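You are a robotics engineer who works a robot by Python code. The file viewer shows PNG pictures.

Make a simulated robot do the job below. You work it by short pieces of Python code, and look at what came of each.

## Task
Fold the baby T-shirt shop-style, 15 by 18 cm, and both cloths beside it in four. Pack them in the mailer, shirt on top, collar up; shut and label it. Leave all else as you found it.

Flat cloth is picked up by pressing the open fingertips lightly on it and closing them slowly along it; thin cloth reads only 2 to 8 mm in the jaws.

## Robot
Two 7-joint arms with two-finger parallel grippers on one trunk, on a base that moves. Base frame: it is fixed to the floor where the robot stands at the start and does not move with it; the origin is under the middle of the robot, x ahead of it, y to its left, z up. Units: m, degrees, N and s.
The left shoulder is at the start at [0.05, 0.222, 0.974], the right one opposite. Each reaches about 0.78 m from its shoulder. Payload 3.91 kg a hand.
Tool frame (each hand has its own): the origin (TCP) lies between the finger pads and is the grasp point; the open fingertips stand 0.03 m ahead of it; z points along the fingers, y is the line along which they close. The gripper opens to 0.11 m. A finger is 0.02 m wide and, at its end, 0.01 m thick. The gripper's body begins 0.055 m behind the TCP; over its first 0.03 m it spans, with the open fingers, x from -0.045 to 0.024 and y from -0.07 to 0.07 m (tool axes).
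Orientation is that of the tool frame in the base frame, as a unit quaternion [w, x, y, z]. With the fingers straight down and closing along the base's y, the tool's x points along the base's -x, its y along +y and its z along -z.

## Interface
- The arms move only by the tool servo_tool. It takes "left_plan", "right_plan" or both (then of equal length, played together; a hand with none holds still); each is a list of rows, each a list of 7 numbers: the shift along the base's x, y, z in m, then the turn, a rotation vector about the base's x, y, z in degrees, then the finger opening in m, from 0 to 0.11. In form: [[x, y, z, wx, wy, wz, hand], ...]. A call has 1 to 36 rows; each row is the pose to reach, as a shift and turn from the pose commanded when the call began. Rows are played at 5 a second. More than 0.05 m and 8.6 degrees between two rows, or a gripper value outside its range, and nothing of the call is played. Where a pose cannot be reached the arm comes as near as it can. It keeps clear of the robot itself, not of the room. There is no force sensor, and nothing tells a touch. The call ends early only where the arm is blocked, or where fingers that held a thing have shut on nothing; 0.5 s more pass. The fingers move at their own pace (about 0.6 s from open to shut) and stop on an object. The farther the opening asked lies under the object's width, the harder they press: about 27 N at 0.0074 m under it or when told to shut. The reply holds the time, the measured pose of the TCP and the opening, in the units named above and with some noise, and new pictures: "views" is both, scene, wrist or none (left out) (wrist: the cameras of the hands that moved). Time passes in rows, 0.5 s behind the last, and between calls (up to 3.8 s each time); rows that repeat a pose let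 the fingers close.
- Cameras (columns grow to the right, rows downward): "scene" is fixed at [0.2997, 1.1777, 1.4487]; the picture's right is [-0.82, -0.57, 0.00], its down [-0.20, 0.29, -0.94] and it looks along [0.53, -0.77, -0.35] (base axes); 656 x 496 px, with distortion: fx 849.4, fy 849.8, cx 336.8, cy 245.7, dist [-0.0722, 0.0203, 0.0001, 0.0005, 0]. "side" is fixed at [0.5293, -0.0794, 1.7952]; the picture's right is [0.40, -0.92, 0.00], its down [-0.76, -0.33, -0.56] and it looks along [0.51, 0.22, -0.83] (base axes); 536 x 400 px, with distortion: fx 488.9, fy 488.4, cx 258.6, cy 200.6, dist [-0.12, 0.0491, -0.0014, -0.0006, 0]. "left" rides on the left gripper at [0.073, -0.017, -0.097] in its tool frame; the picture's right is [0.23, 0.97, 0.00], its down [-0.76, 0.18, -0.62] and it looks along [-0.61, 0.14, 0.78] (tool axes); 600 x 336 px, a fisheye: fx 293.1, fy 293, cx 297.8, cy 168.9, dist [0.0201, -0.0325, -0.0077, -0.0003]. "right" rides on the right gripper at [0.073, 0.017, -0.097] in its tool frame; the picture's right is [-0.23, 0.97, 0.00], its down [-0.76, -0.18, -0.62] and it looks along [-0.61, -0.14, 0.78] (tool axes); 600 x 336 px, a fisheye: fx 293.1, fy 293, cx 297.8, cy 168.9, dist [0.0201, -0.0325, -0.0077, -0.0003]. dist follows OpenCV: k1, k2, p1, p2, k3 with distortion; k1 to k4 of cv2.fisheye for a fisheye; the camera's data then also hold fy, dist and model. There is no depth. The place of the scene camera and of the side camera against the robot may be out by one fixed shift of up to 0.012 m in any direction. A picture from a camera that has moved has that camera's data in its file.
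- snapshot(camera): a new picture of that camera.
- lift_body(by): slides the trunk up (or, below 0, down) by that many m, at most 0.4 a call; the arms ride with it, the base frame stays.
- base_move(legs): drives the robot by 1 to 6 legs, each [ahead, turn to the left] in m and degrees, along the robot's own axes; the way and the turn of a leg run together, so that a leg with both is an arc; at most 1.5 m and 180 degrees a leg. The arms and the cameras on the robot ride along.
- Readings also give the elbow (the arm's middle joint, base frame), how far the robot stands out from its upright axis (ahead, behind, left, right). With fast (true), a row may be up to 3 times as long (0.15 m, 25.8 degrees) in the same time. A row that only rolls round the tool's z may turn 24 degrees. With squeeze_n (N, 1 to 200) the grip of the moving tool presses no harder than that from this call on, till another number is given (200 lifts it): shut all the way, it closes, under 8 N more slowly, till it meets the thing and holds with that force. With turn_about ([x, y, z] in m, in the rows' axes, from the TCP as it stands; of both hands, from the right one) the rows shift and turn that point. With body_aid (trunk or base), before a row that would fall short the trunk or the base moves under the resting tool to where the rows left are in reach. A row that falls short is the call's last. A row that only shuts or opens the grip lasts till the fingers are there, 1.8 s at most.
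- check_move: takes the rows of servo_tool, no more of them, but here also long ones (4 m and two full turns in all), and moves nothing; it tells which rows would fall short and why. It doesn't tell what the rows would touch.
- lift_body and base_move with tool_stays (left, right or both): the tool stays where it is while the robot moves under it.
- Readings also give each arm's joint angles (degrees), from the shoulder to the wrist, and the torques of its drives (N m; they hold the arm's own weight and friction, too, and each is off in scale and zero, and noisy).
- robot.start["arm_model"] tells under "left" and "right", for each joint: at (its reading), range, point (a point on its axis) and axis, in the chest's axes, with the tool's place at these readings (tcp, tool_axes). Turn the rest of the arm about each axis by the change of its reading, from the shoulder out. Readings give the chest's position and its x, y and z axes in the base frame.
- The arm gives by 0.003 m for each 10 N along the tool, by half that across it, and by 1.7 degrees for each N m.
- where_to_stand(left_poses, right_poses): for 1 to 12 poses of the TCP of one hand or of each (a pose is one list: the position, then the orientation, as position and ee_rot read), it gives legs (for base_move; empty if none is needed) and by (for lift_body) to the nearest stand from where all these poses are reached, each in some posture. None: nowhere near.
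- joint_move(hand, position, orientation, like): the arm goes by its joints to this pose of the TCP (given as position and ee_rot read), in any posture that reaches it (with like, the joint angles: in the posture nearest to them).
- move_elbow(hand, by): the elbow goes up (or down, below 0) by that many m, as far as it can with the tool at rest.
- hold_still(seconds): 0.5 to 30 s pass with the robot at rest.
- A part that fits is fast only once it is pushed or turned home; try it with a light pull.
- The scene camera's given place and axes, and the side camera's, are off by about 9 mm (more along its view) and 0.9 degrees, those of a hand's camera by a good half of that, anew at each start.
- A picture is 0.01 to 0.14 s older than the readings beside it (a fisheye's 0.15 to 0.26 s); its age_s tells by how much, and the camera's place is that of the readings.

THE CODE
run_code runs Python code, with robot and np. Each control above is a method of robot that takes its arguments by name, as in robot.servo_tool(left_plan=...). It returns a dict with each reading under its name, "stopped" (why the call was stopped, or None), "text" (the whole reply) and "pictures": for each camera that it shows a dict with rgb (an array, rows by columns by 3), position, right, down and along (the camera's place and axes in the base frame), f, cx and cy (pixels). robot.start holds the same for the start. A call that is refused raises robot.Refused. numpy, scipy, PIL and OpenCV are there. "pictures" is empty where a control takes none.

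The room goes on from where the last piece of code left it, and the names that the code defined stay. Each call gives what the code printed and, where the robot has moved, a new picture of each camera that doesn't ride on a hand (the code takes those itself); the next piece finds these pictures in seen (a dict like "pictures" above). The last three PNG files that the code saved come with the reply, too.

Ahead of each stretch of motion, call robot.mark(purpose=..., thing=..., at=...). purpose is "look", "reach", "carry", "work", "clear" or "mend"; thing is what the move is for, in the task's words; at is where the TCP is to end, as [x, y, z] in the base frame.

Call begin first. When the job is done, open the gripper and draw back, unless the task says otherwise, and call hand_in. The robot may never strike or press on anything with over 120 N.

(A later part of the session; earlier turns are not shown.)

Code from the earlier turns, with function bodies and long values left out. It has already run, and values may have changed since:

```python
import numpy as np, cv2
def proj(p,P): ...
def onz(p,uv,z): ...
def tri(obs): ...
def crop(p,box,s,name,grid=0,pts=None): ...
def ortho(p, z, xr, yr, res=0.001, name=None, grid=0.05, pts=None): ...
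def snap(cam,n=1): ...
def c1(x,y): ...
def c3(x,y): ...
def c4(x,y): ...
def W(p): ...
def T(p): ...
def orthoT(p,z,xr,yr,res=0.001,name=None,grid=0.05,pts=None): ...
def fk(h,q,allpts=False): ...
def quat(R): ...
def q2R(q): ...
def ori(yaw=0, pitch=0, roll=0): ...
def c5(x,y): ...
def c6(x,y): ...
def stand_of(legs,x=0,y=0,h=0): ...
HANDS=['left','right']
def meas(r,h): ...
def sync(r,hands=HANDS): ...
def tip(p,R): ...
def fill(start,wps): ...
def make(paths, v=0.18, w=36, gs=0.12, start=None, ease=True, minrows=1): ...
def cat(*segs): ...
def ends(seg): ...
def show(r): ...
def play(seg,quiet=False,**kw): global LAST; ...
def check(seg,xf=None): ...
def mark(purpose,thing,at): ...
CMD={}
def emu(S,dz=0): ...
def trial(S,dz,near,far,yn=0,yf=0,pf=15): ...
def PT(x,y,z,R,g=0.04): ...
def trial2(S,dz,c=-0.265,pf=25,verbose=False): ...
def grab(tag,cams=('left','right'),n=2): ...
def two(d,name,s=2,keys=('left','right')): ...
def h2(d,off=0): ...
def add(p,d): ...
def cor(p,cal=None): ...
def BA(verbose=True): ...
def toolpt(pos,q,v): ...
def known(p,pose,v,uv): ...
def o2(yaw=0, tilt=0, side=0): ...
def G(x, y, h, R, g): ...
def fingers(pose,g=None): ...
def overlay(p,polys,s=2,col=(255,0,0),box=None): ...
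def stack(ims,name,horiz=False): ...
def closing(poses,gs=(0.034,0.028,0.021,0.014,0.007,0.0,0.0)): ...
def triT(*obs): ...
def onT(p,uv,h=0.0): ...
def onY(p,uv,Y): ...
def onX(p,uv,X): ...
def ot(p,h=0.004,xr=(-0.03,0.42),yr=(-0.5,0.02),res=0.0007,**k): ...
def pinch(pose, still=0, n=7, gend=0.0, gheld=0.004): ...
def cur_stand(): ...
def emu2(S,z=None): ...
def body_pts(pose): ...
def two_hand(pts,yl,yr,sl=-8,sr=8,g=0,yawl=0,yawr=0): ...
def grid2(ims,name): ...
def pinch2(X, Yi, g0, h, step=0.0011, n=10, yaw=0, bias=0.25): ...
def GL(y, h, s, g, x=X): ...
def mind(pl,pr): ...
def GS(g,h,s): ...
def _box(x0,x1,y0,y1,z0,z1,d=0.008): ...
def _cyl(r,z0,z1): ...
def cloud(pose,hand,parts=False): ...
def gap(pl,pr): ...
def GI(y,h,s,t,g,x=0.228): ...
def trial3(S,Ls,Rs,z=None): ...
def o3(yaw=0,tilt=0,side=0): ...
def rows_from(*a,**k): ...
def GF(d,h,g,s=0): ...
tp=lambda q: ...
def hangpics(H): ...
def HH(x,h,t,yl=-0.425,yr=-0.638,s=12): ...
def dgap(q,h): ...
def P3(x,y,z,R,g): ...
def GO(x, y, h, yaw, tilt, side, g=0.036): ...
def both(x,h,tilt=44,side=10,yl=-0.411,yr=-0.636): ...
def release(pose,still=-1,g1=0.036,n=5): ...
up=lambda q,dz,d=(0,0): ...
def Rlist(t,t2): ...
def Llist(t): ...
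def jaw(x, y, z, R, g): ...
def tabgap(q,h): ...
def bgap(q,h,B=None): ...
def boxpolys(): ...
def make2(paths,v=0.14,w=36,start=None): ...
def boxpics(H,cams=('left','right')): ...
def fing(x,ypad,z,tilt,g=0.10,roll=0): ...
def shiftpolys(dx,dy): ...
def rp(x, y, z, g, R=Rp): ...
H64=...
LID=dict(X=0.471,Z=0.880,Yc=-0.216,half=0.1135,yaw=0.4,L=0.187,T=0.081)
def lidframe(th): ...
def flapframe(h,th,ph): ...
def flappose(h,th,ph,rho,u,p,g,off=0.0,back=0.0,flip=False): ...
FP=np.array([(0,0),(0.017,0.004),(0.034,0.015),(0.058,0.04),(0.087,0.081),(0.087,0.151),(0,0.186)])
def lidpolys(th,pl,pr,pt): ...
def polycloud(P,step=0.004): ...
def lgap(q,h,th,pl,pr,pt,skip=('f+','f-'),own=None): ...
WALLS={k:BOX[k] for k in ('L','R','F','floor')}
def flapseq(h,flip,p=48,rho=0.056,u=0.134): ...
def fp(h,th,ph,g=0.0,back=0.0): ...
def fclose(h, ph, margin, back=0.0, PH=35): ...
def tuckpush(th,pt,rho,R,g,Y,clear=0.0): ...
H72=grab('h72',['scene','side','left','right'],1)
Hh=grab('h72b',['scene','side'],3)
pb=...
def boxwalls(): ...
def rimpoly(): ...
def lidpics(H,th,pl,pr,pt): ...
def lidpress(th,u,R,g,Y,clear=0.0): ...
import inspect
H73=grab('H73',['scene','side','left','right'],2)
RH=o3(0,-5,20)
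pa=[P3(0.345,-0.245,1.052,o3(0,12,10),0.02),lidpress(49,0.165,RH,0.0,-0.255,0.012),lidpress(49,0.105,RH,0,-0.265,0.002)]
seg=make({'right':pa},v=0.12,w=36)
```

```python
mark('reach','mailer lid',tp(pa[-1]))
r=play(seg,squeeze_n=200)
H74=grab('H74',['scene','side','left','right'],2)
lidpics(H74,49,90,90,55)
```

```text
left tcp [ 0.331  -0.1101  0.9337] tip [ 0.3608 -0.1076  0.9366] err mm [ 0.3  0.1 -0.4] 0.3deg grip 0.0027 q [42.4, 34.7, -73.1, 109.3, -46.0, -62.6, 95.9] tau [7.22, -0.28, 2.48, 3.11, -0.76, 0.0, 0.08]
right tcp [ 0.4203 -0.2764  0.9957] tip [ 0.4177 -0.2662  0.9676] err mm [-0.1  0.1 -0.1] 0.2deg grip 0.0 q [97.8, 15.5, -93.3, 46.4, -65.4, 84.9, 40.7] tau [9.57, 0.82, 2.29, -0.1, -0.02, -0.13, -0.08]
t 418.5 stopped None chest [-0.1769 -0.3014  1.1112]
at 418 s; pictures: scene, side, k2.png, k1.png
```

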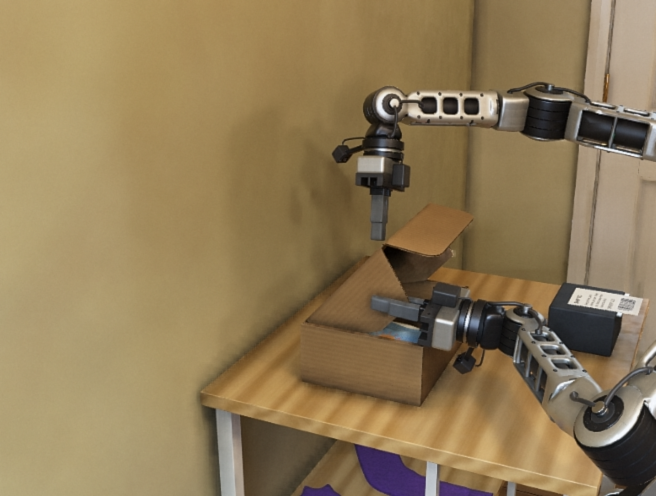

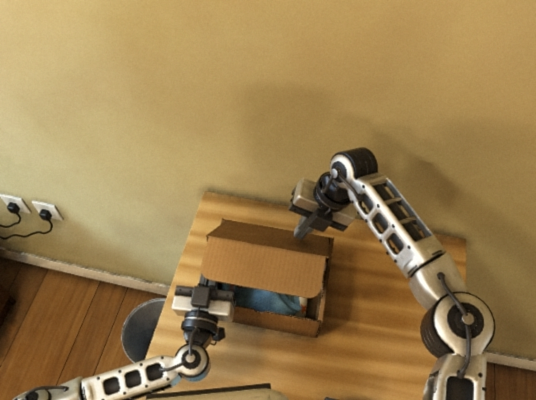

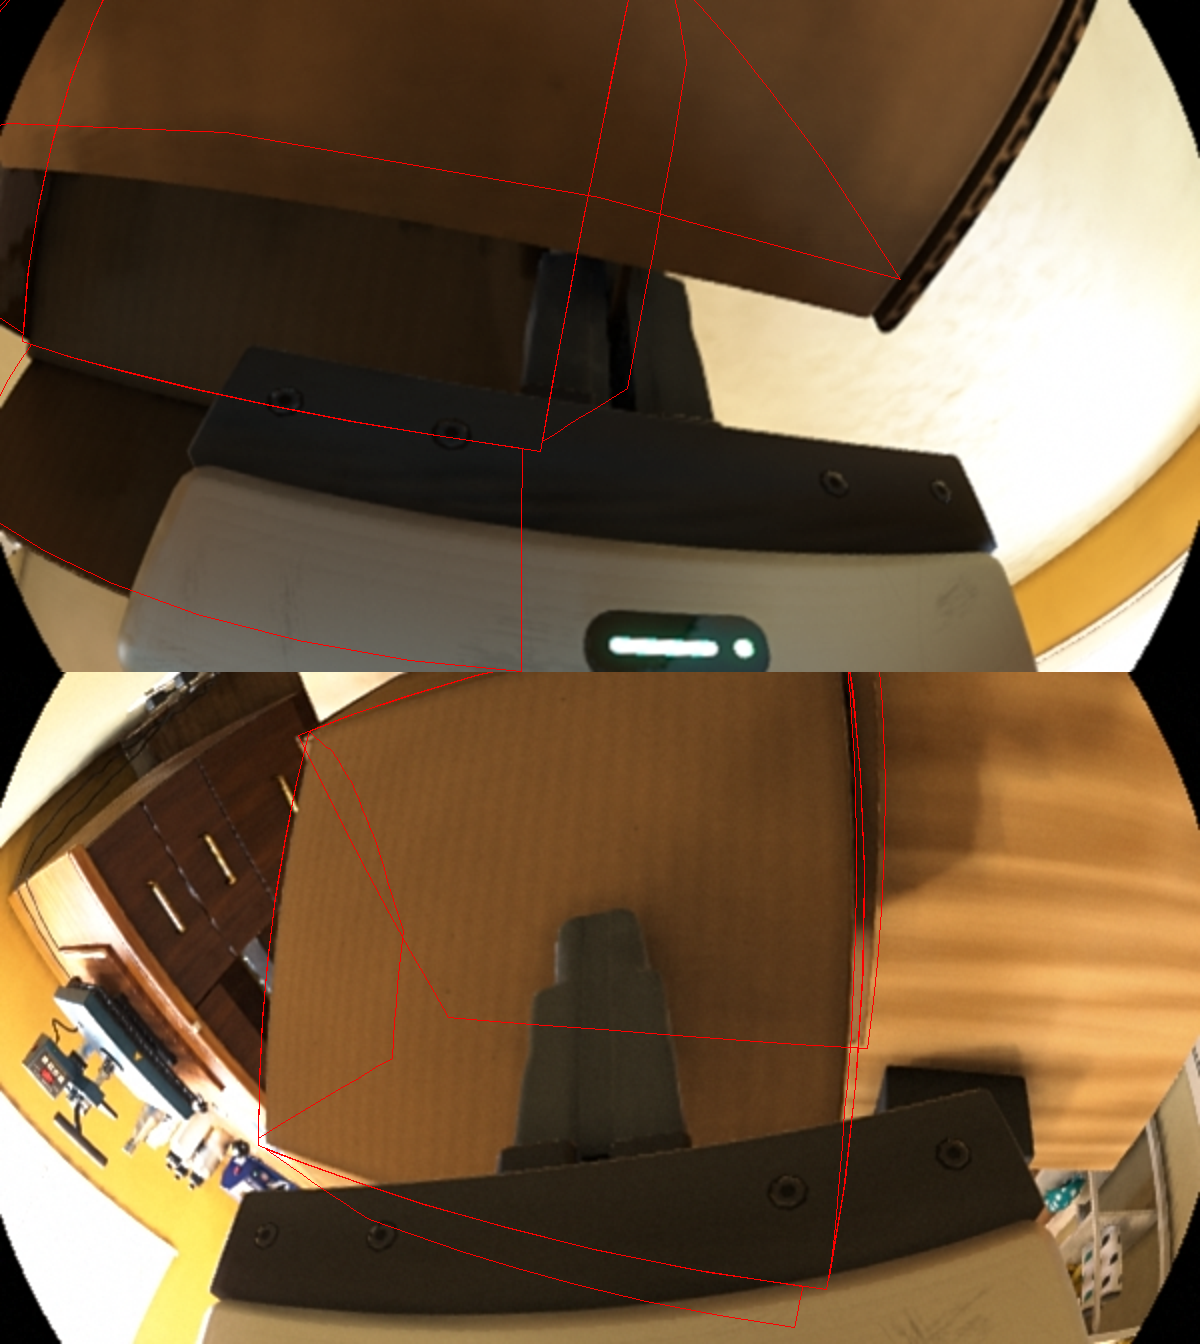

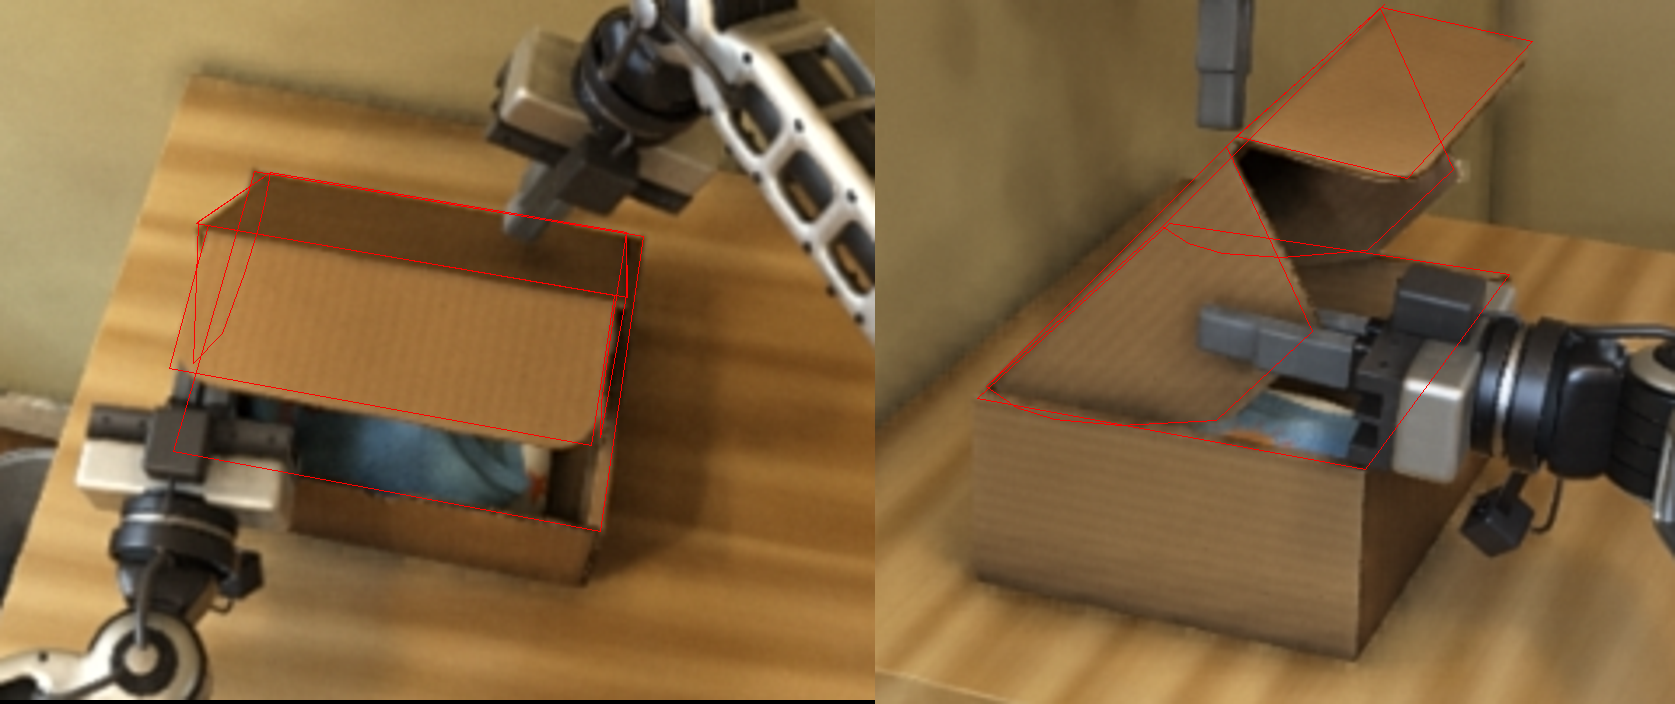

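```python
WALLS={'L':(np.array([0.281,-0.102,0.78]),np.array([0.476,-0.092,0.88])),'R':(np.array([0.281,-0.343,0.78]),np.array([0.476,-0.333,0.88])),'F':(np.array([0.278,-0.343,0.78]),np.array([0.286,-0.092,0.88])),'floor':(np.array([0.281,-0.34,0.78]),np.array([0.476,-0.092,0.784]))}
RL0=CMD['left'][1]; t0=tp(CMD['left'])
def P3v(v,R,g): return P3(v[0],v[1],v[2],R,g)
TH=32
def leftplan(p1=45,p2=30,Y=-0.185,az=0):
    z=RL0[:,2]
    out=[P3v(t0,RL0,0.022),P3v(t0-z*0.06,RL0,0.022),P3(0.235,-0.122,0.938,o2(az*0.3,78,0),0.016),P3(0.218,-0.15,0.972,o2(az*0.6,60,0),0.006),
         tuckpush(TH,55,0.052,o2(az,90-p1,0),0.0,Y,0.012)]
    push=[tuckpush(TH,pt,0.052,o2(az,90-(p1+(p2-p1)*(pt-55)/54),0),0.0,Y) for pt in (58,70,82,95,109)]
    return out,push
for p1,p2,az in [(45,30,0),(40,30,0),(45,30,-15),(35,25,-15)]:
    o,pu=leftplan(p1,p2,az=az)
    seg=make({'left':o+pu},v=0.12,w=36)
    print(p1,p2,az,len(seg['left']),check(seg)['text'][:400])
for q in o+pu: print(np.round(tp(q),3))
```

```text
45 30 0 16 left hand would fall short: row 9, 10 (row 9: joint 4 at its end (1 is at the shoulder); short by 0.025 m and 7.0 degrees; another posture of the arm reaches the last pose; with body_aid the robot looks for a place from which the rows are in reach)
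40 30 0 15 left hand would fall short: row 8, 9, 10 (row 8: joint 4 at its end (1 is at the shoulder); short by 0.012 m and 4.0 degrees; another posture of the arm reaches the last pose; with body_aid the robot looks for a place from which the rows are in reach)
45 30 -15 16 left hand would fall short: row 8, 9, 10, 11 (row 8: joint 4 at its end (1 is at the shoulder); short by 0.005 m and 2.0 degrees; another posture of the arm reaches the last pose; with body_aid the robot looks for a place from which the rows are in reach)
35 25 -15 15 left hand would fall short: row 8, 9, 10 (row 8: joint 4 at its end (1 is at the shoulder); short by 0.014 m and 5.0 degrees; another posture of the arm reaches the last pose; with body_aid the robot looks for a place from which the rows are in reach)
[ 0.36  -0.108  0.937]
[ 0.301 -0.113  0.931]
[ 0.235 -0.122  0.938]
[ 0.218 -0.15   0.972]
[ 0.259 -0.19   0.978]
[ 0.265 -0.189  0.965]
[ 0.27  -0.189  0.954]
[ 0.277 -0.189  0.944]
[ 0.287 -0.189  0.936]
[ 0.297 -0.189  0.931]
at 418 s; pictures: scene, side
```

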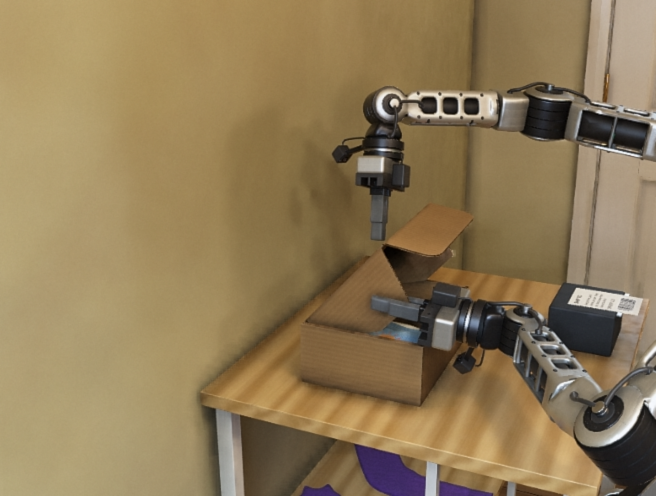

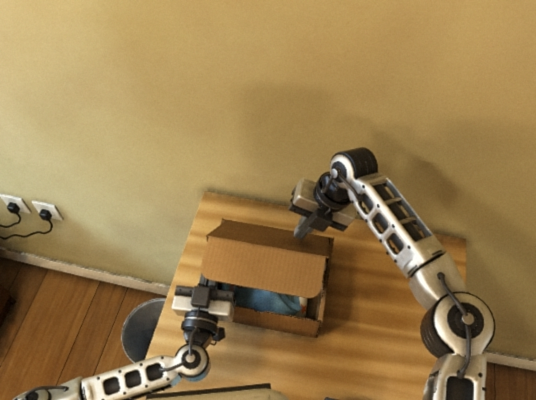

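```python
def thof(q,u=0.105):
    # lid angle that the right fingertips allow
    t=tp(q); best=min(np.arange(0,60,0.25),key=lambda th:np.linalg.norm((tp(lidpress(th,u,q[1],0,t[1]))-t)[[0,2]]))
    return best
def plan_b(az=14,p1=45,p2=32,Y=-0.19):
    z=RL0[:,2]
    L=[P3v(t0,RL0,0.022),P3v(t0-z*0.062,RL0,0.022),P3(0.240,-0.132,0.934,o2(az*0.8,77,0),0.014),P3(0.222,-0.165,0.962,o2(az,55,0),0.004),
         P3(0.238,-0.185,0.982,o2(az,90-p1,0),0.0),tuckpush(TH,55,0.052,o2(az,90-p1,0),0.0,Y,0.006)]
    Rr=[lidpress(th,0.105,RH,0,-0.265,c) for th,c in ((49,0.001),(48,0),(46,0),(39,0),(33.5,0),(TH,0))]
    return L,Rr
for az in (10,14,18):
    L,Rr=plan_b(az)
    seg=make({'left':L,'right':Rr},v=0.11,w=32)
    print(az,len(seg['left']),check(seg)['text'][:300])
L,Rr=plan_b(14); seg=make({'left':L,'right':Rr},v=0.11,w=32)
for a,b in zip(seg['left'],seg['right']):
    th=thof(b)
    print(np.round(tp(a),3),round(a[2],3),th,gap(a,b)[0],lgap(a,'left',th,90,90,55),bgap(a,'left',WALLS),tabgap(a,'left'),dgap(a,'left'))
```

```text
10 15 left hand would fall short: row 13, 14, 15 (row 13: the arm would meet the robot's body; short by 0.023 m and 6.0 degrees; another posture of the arm reaches the last pose; with body_aid the robot looks for a place from which the rows are in reach)
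14 15 left hand would fall short: row 12, 13, 14, 15 (row 12: the arm would meet the robot's body; short by 0.005 m and 1.0 degrees; another posture of the arm reaches the last pose; with body_aid the robot looks for a place from which the rows are in reach)
18 15 left hand would fall short: row 12, 13, 14, 15 (row 12: the arm would meet the robot's body; short by 0.007 m and 2.0 degrees; another posture of the arm reaches the last pose; with body_aid the robot looks for a place from which the rows are in reach)
[ 0.36  -0.108  0.937] 0.011 49.75 0.1432 (0.0351, 'rail', 'left') (0.0217, 'cam', 'F') 0.0468 0.199
[ 0.357 -0.108  0.937] 0.022 49.25 0.1396 (0.0382, 'rail', 'left') (0.0232, 'rail', 'F') 0.0462 0.198
[ 0.336 -0.109  0.934] 0.022 48.75 0.1475 (0.0467, 'block', 'tuck') (0.0316, 'rail', 'F') 0.0434 0.196
[ 0.309 -0.112  0.931] 0.022 48.25 0.16 (0.0628, 'block', 'tuck') (0.0347, 'f+', 'F') 0.0408 0.193
[ 0.288 -0.114  0.93 ] 0.021 47.75 0.1708 (0.068, 'f-', 'tuck') (0.0375, 'f+', 'F') 0.0473 0.189
[ 0.267 -0.12   0.93 ] 0.018 47.25 0.1813 (0.066, 'f-', 'tuck') (0.0416, 'f-', 'F') 0.0608 0.185
[ 0.248 -0.127  0.932] 0.016 46.5 0.1896 (0.0644, 'f-', 'tuck') (0.0507, 'f-', 'F') 0.0754 0.185
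[ 0.238 -0.134  0.935] 0.013 45.75 0.1919 (0.0611, 'f-', 'tuck') (0.0595, 'f-', 'F') 0.0917 0.178
[ 0.232 -0.142  0.94 ] 0.011 44.25 0.1904 (0.0519, 'f-', 'tuck') (0.0687, 'f-', 'F') 0.112 0.173
[ 0.227 -0.151  0.948] 0.008 42.25 0.1874 (0.0386, 'f-', 'tuck') (0.0794, 'f-', 'F') 0.1356 0.172
[ 0.223 -0.161  0.958] 0.005 40.0 0.1833 (0.0251, 'f-', 'tuck') (0.0901, 'f-', 'F') 0.1608 0.172
[ 0.224 -0.172  0.97 ] 0.003 37.0 0.1686 (0.0164, 'f-', 'tuck') (0.1, 'f-', 'F') 0.1817 0.178
[ 0.236 -0.184  0.982] 0.0 33.75 0.1439 (0.0217, 'f-', 'tuck') (0.1054, 'f-', 'F') 0.1943 0.189
[ 0.252 -0.191  0.978] 0.0 32.25 0.1255 (0.017, 'f-', 'tuck') (0.0959, 'f-', 'F') 0.1905 0.183
[ 0.262 -0.194  0.971] 0.0 32.0 0.1176 (0.0076, 'f-', 'tuck') (0.0866, 'f-', 'F') 0.1837 0.176
at 418 s; pictures: scene, side
```

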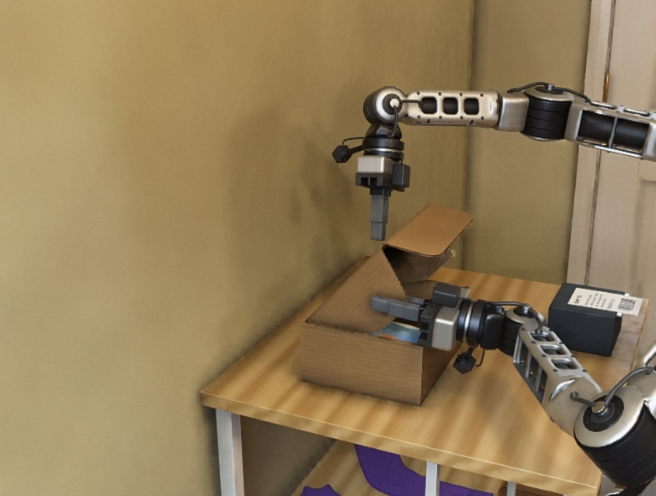

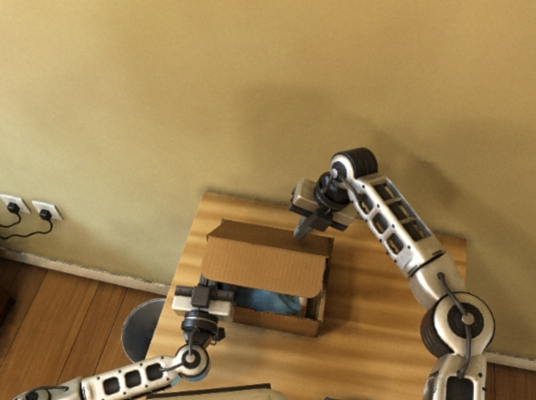

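```python
def plan_b(az=5,p1=52,p2=35,Y=-0.18,pm=42,azm=8,Ym=-0.155):
    z=RL0[:,2]
    L=[P3v(t0,RL0,0.022),P3v(t0-z*0.062,RL0,0.022),P3(0.243,-0.13,0.932,o2(azm,74,0),0.014),P3(0.226,Ym,0.955,o2((az+azm)/2,90-pm,0),0.004),
         P3(0.238,Y+0.003,0.982,o2(az,90-p1,0),0.0),tuckpush(TH,55,0.052,o2(az,90-p1,0),0.0,Y,0.006)]
    Rr=[lidpress(th,0.105,RH,0,-0.265,c) for th,c in ((49,0.001),(48,0),(46,0),(39,0),(33.5,0),(TH,0))]
    push=[tuckpush(TH,pt,0.052,o2(az,90-(p1+(p2-p1)*(pt-55)/54),0),0.0,Y) for pt in (62,72,84,96,109)]
    return L,Rr,push
for kw in [dict(),dict(az=0),dict(az=-8,azm=4),dict(az=0,Y=-0.16,Ym=-0.145),dict(az=-10,Y=-0.17,azm=5,Ym=-0.15,pm=46,p1=55),dict(az=0,p1=58,pm=48,p2=40)]:
    L,Rr,pu=plan_b(**kw)
    seg=make({'left':L+pu},v=0.11,w=32)
    print(kw,len(seg['left']),check(seg)['text'][:200])
```

```text
{} 19 every row is in reach
{'az': 0} 19 every row is in reach
{'az': -8, 'azm': 4} 19 every row is in reach
{'az': 0, 'Y': -0.16, 'Ym': -0.145} 19 every row is in reach
{'az': -10, 'Y': -0.17, 'azm': 5, 'Ym': -0.15, 'pm': 46, 'p1': 55} 20 every row is in reach
{'az': 0, 'p1': 58, 'pm': 48, 'p2': 40} 20 every row is in reach
at 418 s; pictures: scene, side
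```

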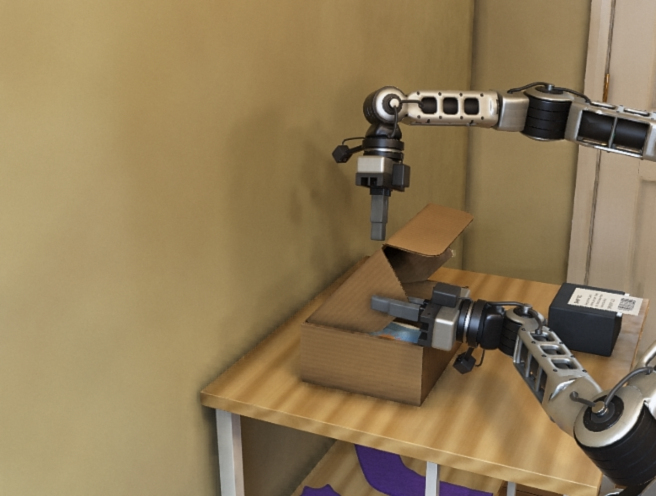

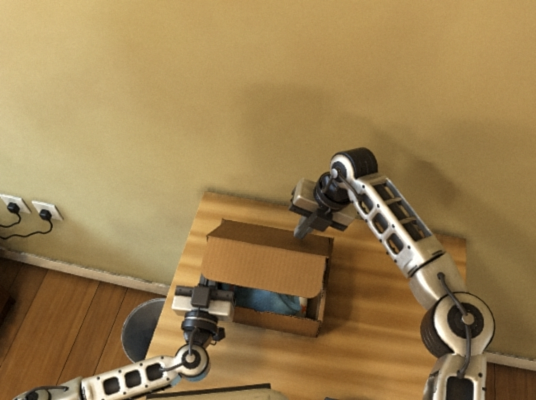

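```python
L,Rr,pu=plan_b(az=0)
Rr=[lidpress(th,0.105,RH,0,-0.265,c) for th,c in ((49,0.0005),(47.5,0),(44,0),(39,0),(33.5,0),(TH,0))]
seg=make({'left':L[:3],'right':Rr[:3]},v=0.10,w=32)
print(check(seg)['text'])
for a,b in zip(seg['left'],seg['right']):
    th=thof(b)
    print(np.round(tp(a),3),round(a[2],3),th,gap(a,b)[0],lgap(a,'left',th,90,90,55),bgap(a,'left',WALLS),tabgap(a,'left'))
mark('work','mailer lid',tp(Rr[2]))
r=play(seg,squeeze_n=200)
H75=grab('H75',['scene','side','left','right'],2)
lidpics(H75,44,90,90,55)
```

```text
every row is in reach
[ 0.36  -0.108  0.937] 0.011 49.5 0.1432 (0.0348, 'rail', 'left') (0.0217, 'cam', 'F') 0.0468
[ 0.357 -0.108  0.937] 0.022 49.0 0.139 (0.0372, 'rail', 'left') (0.0232, 'rail', 'F') 0.0463
[ 0.34  -0.109  0.934] 0.022 48.5 0.1456 (0.0435, 'block', 'tuck') (0.0296, 'rail', 'F') 0.044
[ 0.315 -0.111  0.932] 0.022 48.0 0.1563 (0.0568, 'block', 'tuck') (0.0346, 'f+', 'F') 0.0413
[ 0.295 -0.113  0.93 ] 0.022 47.25 0.1662 (0.0668, 'f-', 'tuck') (0.0356, 'f+', 'F') 0.043
[ 0.28  -0.116  0.929] 0.019 46.5 0.1738 (0.0633, 'f-', 'tuck') (0.0378, 'f+', 'F') 0.0559
[ 0.264 -0.121  0.929] 0.017 45.5 0.1803 (0.0593, 'f-', 'tuck') (0.0413, 'f-', 'F') 0.0688
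[ 0.25  -0.127  0.931] 0.015 44.5 0.1859 (0.0561, 'f-', 'tuck') (0.0496, 'f-', 'F') 0.0842
[ 0.243 -0.13   0.932] 0.014 44.0 0.1885 (0.0549, 'f-', 'tuck') (0.0552, 'f-', 'F') 0.0927
left tcp [ 0.2141 -0.1338  0.9402] tip [ 0.2427 -0.1299  0.9319] err mm [-0.3  0.2 -0.1] 0.1deg grip 0.0151 q [37.2, 35.0, -71.0, 137.6, -23.7, -90.9, 70.6] tau [5.49, -0.46, 1.83, 2.94, -0.62, 0.17, -0.12]
right tcp [ 0.4113 -0.2762  0.9902] tip [ 0.4087 -0.266   0.9621] err mm [-0.   0.4  1.7] 0.3deg grip 0.0 q [97.6, 17.8, -93.5, 51.6, -65.8, 83.2, 43.3] tau [8.28, 1.56, 1.91, 0.77, -0.09, 0.21, -0.05]
t 420.7 stopped None chest [-0.1772 -0.3014  1.1105]
at 421 s; pictures: scene, side, k2.png, k1.png
```

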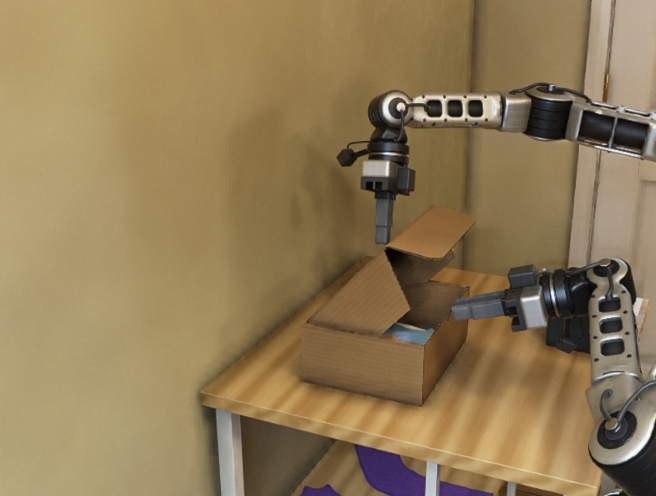

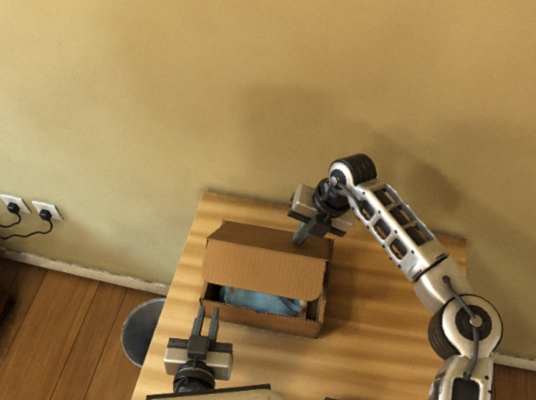

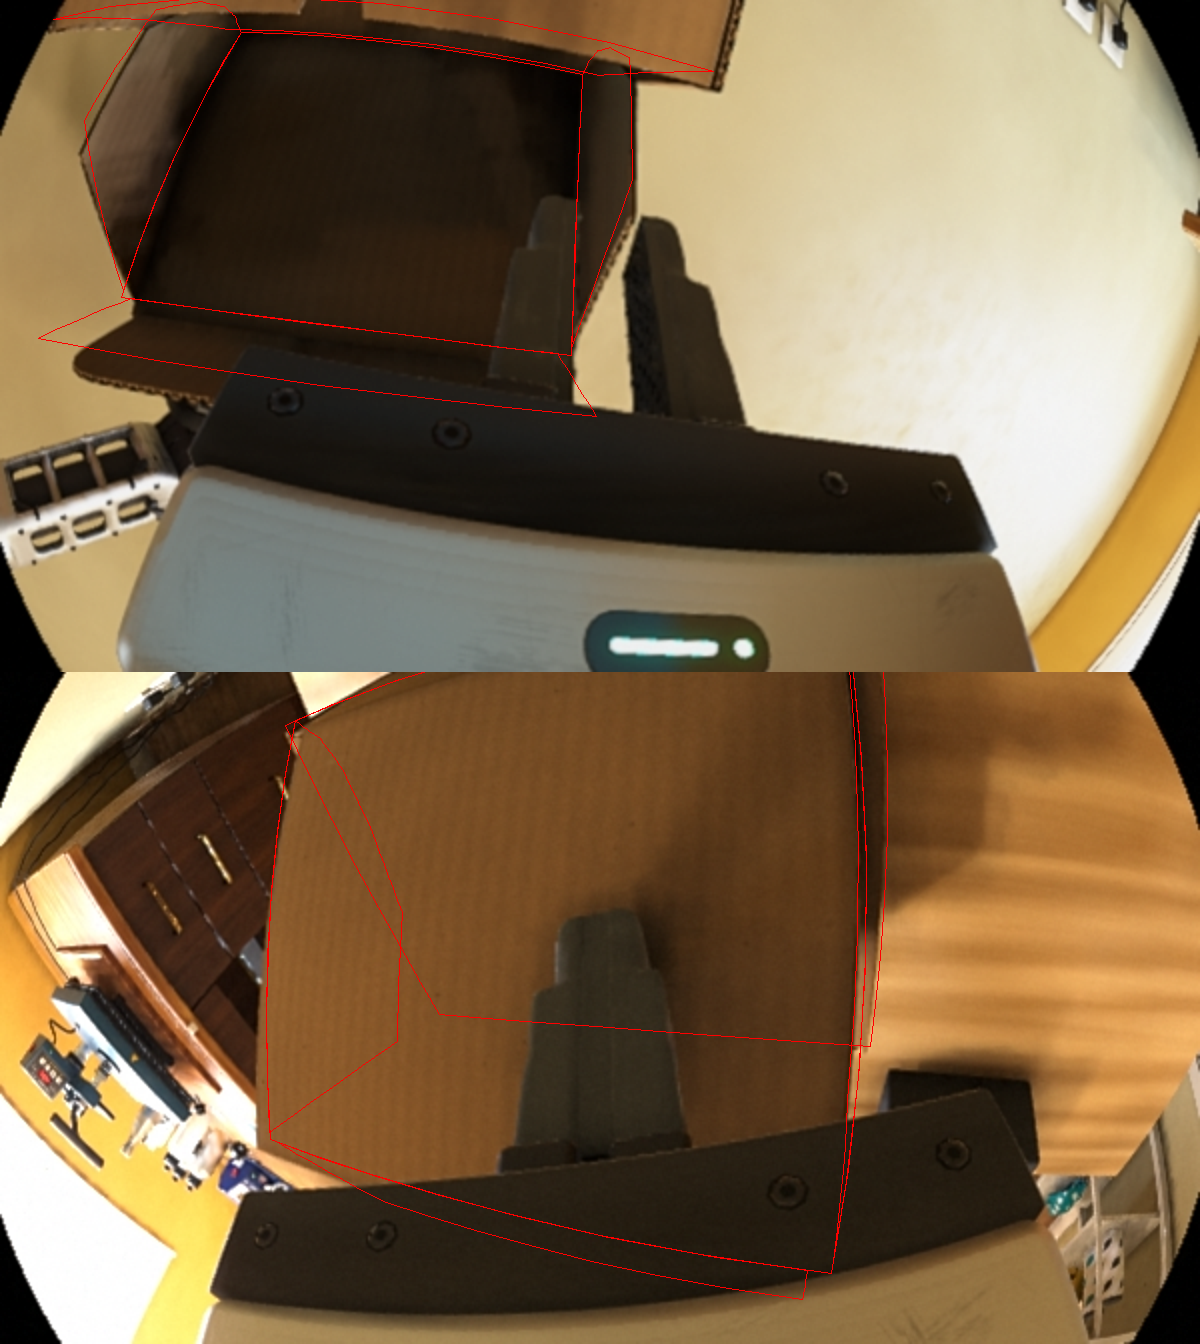

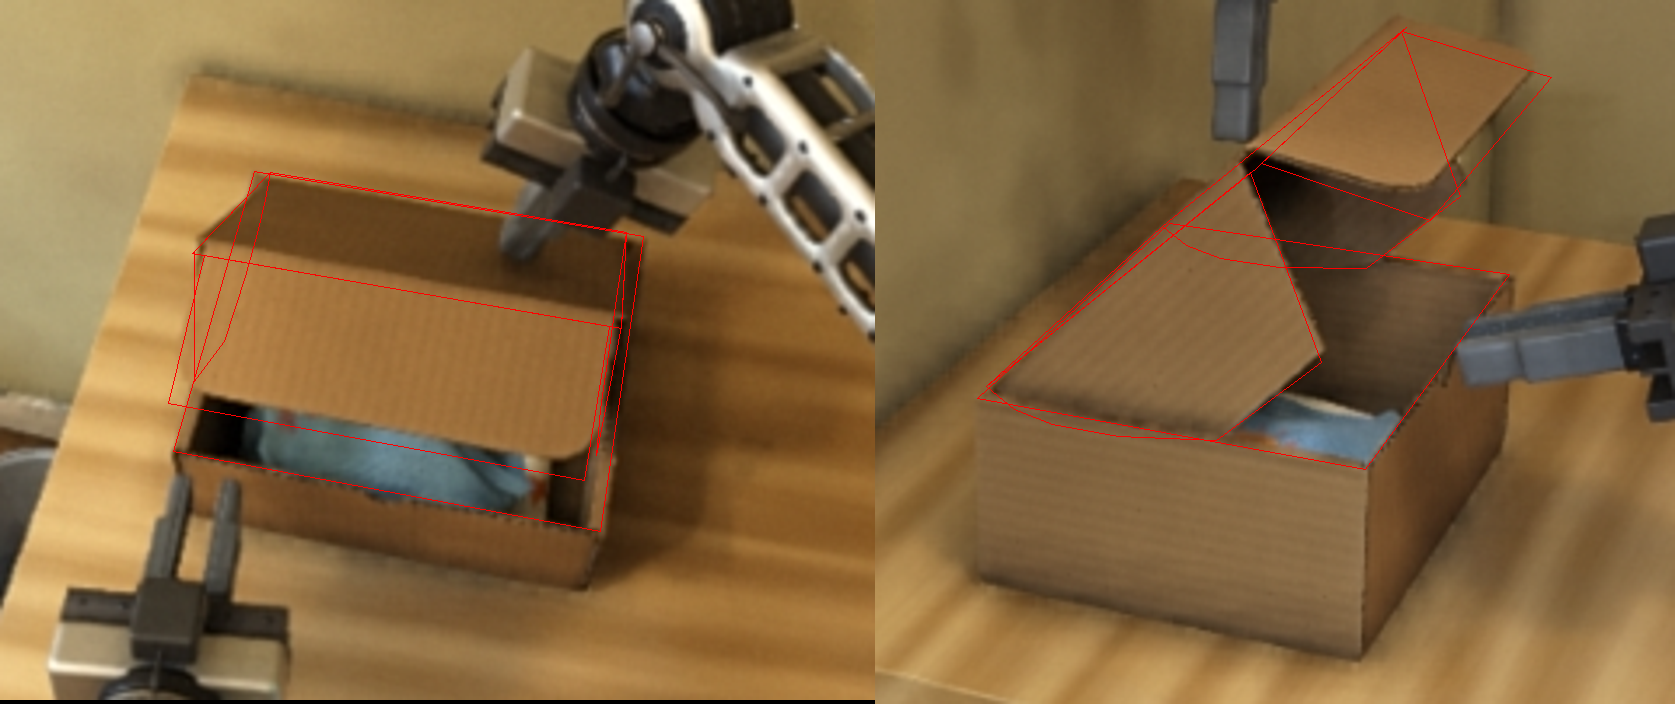

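```python
H75=grab('H75',['scene','side','left','right'],6)
crop(H75['scene'],(290,230,480,370),7,'a.png')
crop(H75['right'],(380,0,520,260),5,'b.png')
import PIL.Image as I
im=H75['left']['rgb'].astype(float)/255
im=(np.clip(im*1.6,0,1)**0.6*255).astype(np.uint8)
I.fromarray(im[0:210,0:400]).resize((1600,840),I.BICUBIC).save('c.png')
```

```text
at 421 s; pictures: a.png, b.png, c.png
```

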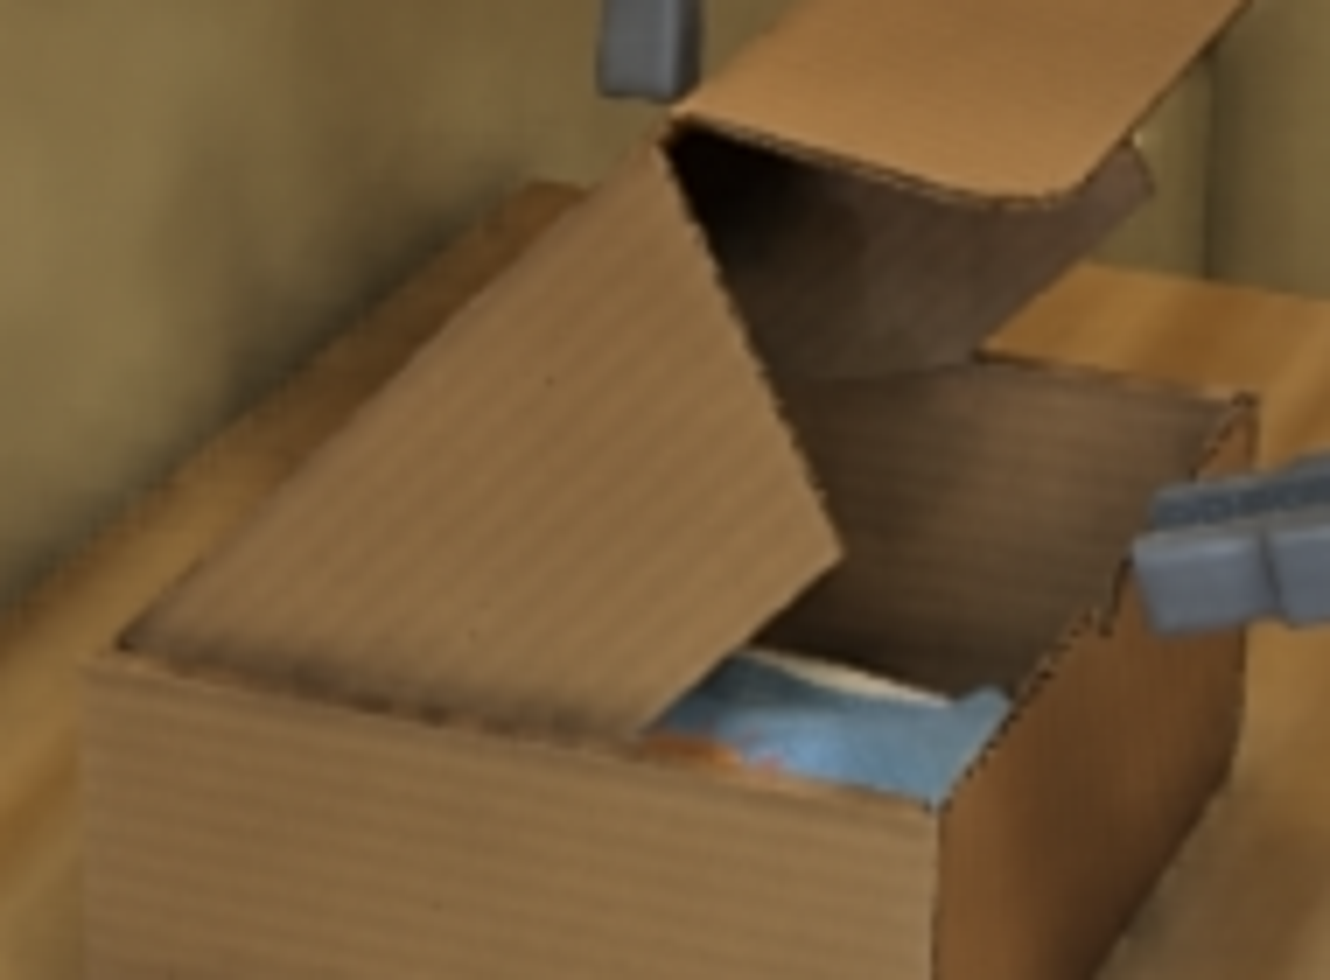

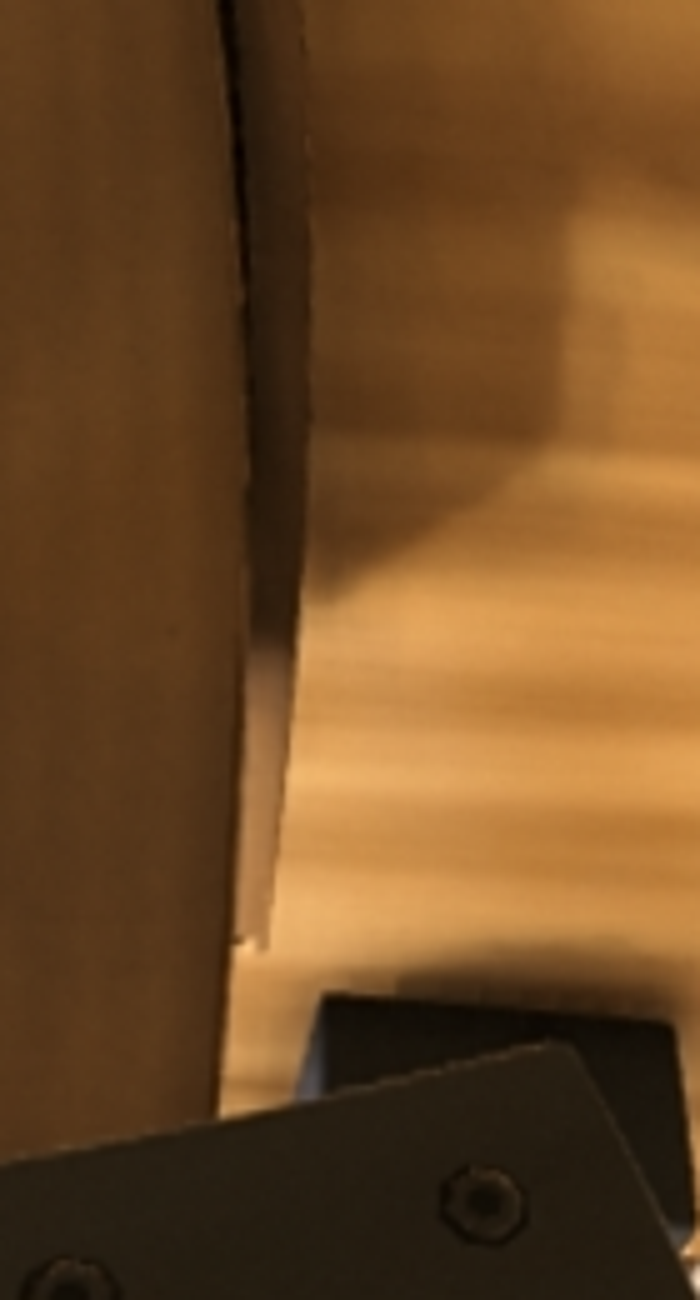

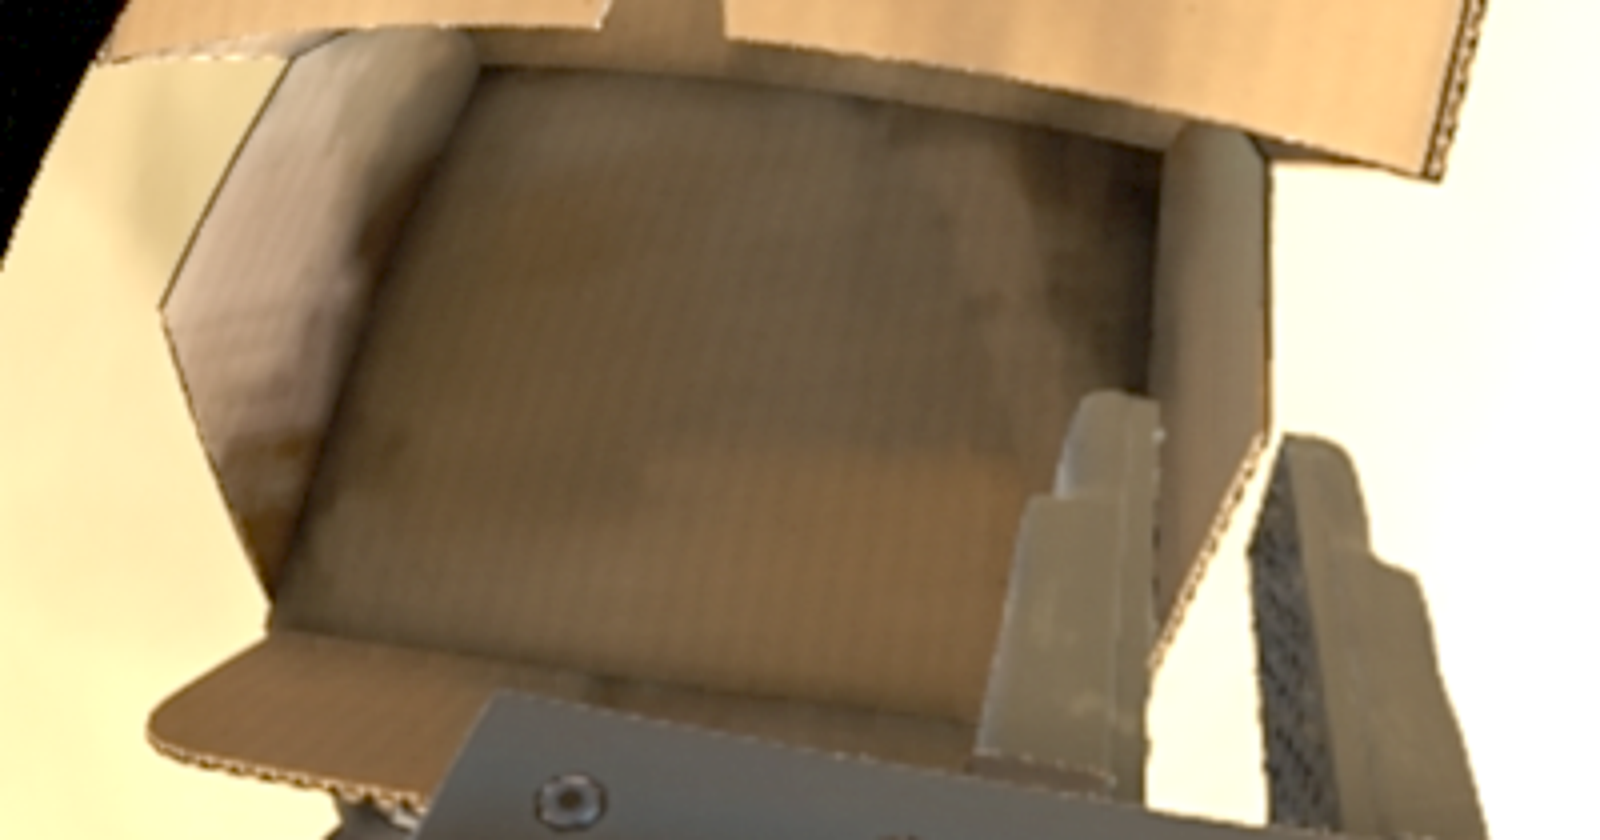

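```python
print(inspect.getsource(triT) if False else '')
Lc=H75['left']; Sc=H75['scene']; Sd=H75['side']
def sc(u,v): return (290+u/7-0.5+0.5/7,230+v/7-0.5+0.5/7)
def lc(u,v): return (u/4-0.375,v/4-0.375)
obs={'Lfront':((1268,432),(843,552)),'Rfront':((162,308),(1153,190)),'wallFLtop':((1436,180),(938,806)),'wallFRtop':((97,66),(1252,398)),'notchL':((725,36),(1105,632))}
for k,(a,b) in obs.items():
    print(k,triT((Lc,lc(*a)),(Sc,sc(*b))))
for th in (46,47):
    P=lidpolys(th,90,90,55)
    print(th,'L',P['left'][4].round(4),P['left'][5].round(4),'R',P['right'][4].round(4),P['right'][5].round(4))
print(rimpoly())
crop(Sd,(185,205,345,345),8,'a.png')
```

```text
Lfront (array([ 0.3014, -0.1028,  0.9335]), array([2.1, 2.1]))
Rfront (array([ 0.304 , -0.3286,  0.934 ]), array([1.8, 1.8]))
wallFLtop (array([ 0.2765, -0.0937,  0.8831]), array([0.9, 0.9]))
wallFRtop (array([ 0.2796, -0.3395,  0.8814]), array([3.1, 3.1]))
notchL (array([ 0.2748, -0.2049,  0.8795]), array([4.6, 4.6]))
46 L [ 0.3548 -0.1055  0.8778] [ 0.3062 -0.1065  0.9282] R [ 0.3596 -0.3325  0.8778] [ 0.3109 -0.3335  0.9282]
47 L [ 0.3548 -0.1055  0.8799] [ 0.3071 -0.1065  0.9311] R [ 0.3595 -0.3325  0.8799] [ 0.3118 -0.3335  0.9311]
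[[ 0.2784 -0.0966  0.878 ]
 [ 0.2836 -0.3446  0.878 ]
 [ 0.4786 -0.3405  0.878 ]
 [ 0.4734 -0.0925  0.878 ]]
at 421 s; pictures: a.png
```

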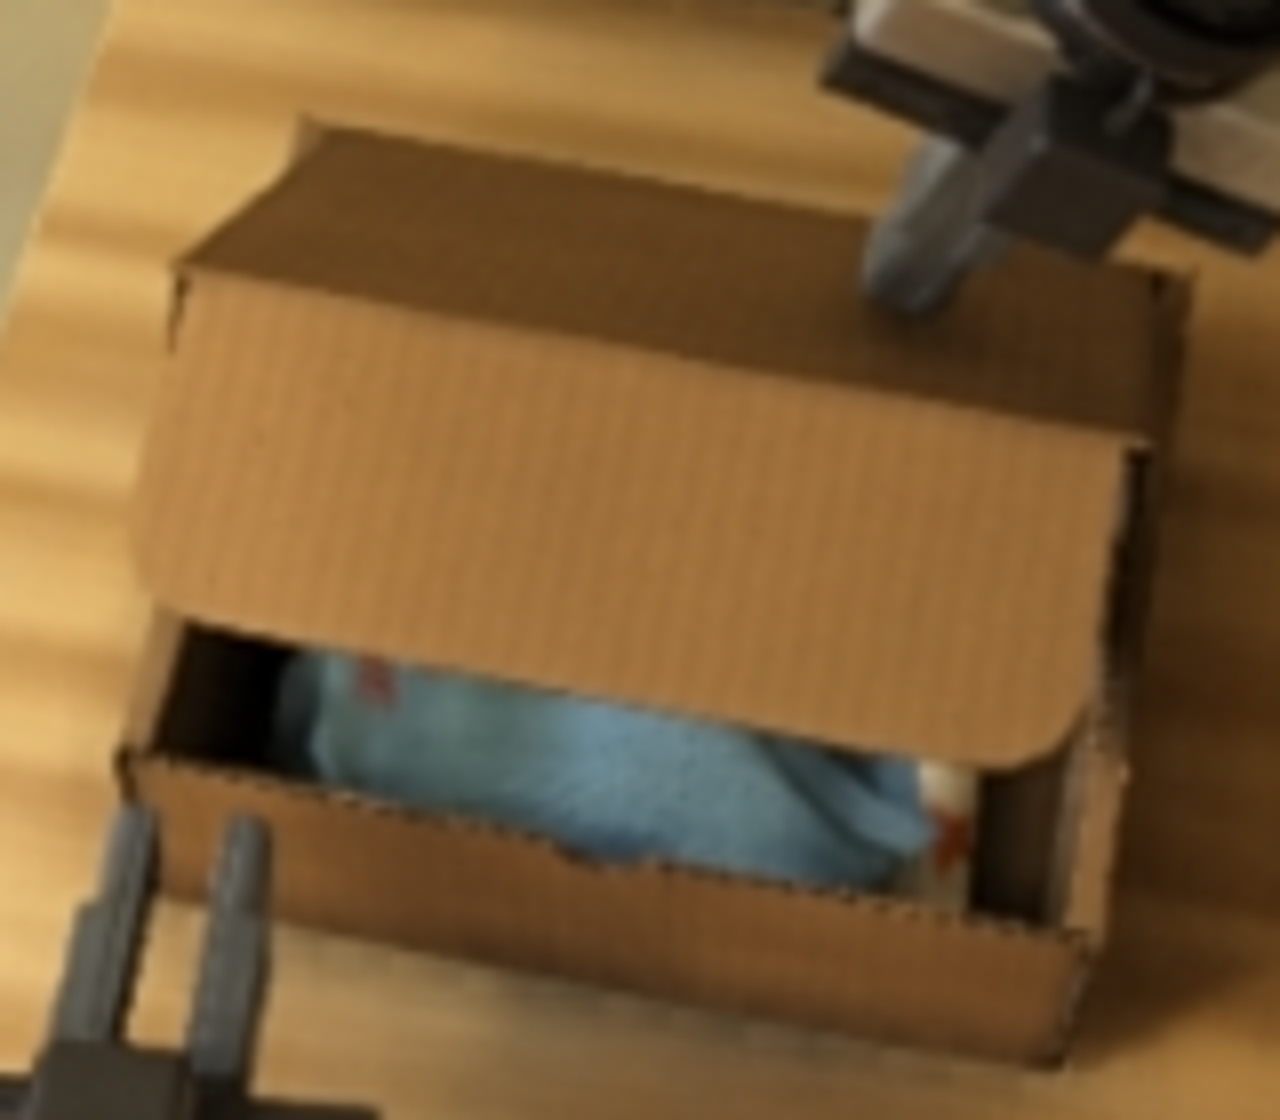

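```python
rs=[robot.snapshot(camera='side') for i in range(8)]
print(rs[0].keys())
print(rs[0]['text'][:1500])
```

```text
dict_keys(['stopped', 'text', 'taken', 'pictures'])
taken
at 421 s; pictures: none, as the robot has not moved
```

```python
q=lidpress(41,0.105,RH,0,-0.265,0); q=(q[0]+np.array([0.001,0,0]),q[1],q[2])
seg=make({'right':[q]},v=0.02,w=32)
print(len(seg['right']))
mark('work','mailer lid',tp(q))
r=play(seg)
H76=grab('H76',['scene','side','left','right'],3)
lidpics(H76,42,90,90,55)
```

```text
3
left tcp [ 0.2144 -0.1339  0.9405] tip [ 0.243  -0.13    0.9323] err mm [0.  0.1 0.2] 0.2deg grip 0.0151 q [37.2, 35.0, -71.0, 137.5, -23.8, -90.8, 70.7] tau [5.06, -0.2, 1.38, 2.92, -0.58, 0.26, -0.12]
right tcp [ 0.4079 -0.2763  0.9865] tip [ 0.4053 -0.2661  0.9584] err mm [-0.2  0.4  1.9] 0.3deg grip 0.0 q [97.3, 18.5, -93.6, 53.3, -65.9, 82.5, 44.0] tau [8.48, 1.14, 1.95, 0.47, -0.18, 0.14, 0.04]
t 421.5 stopped None chest [-0.1773 -0.3015  1.1105]
at 422 s; pictures: scene, side, k2.png, k1.png
```

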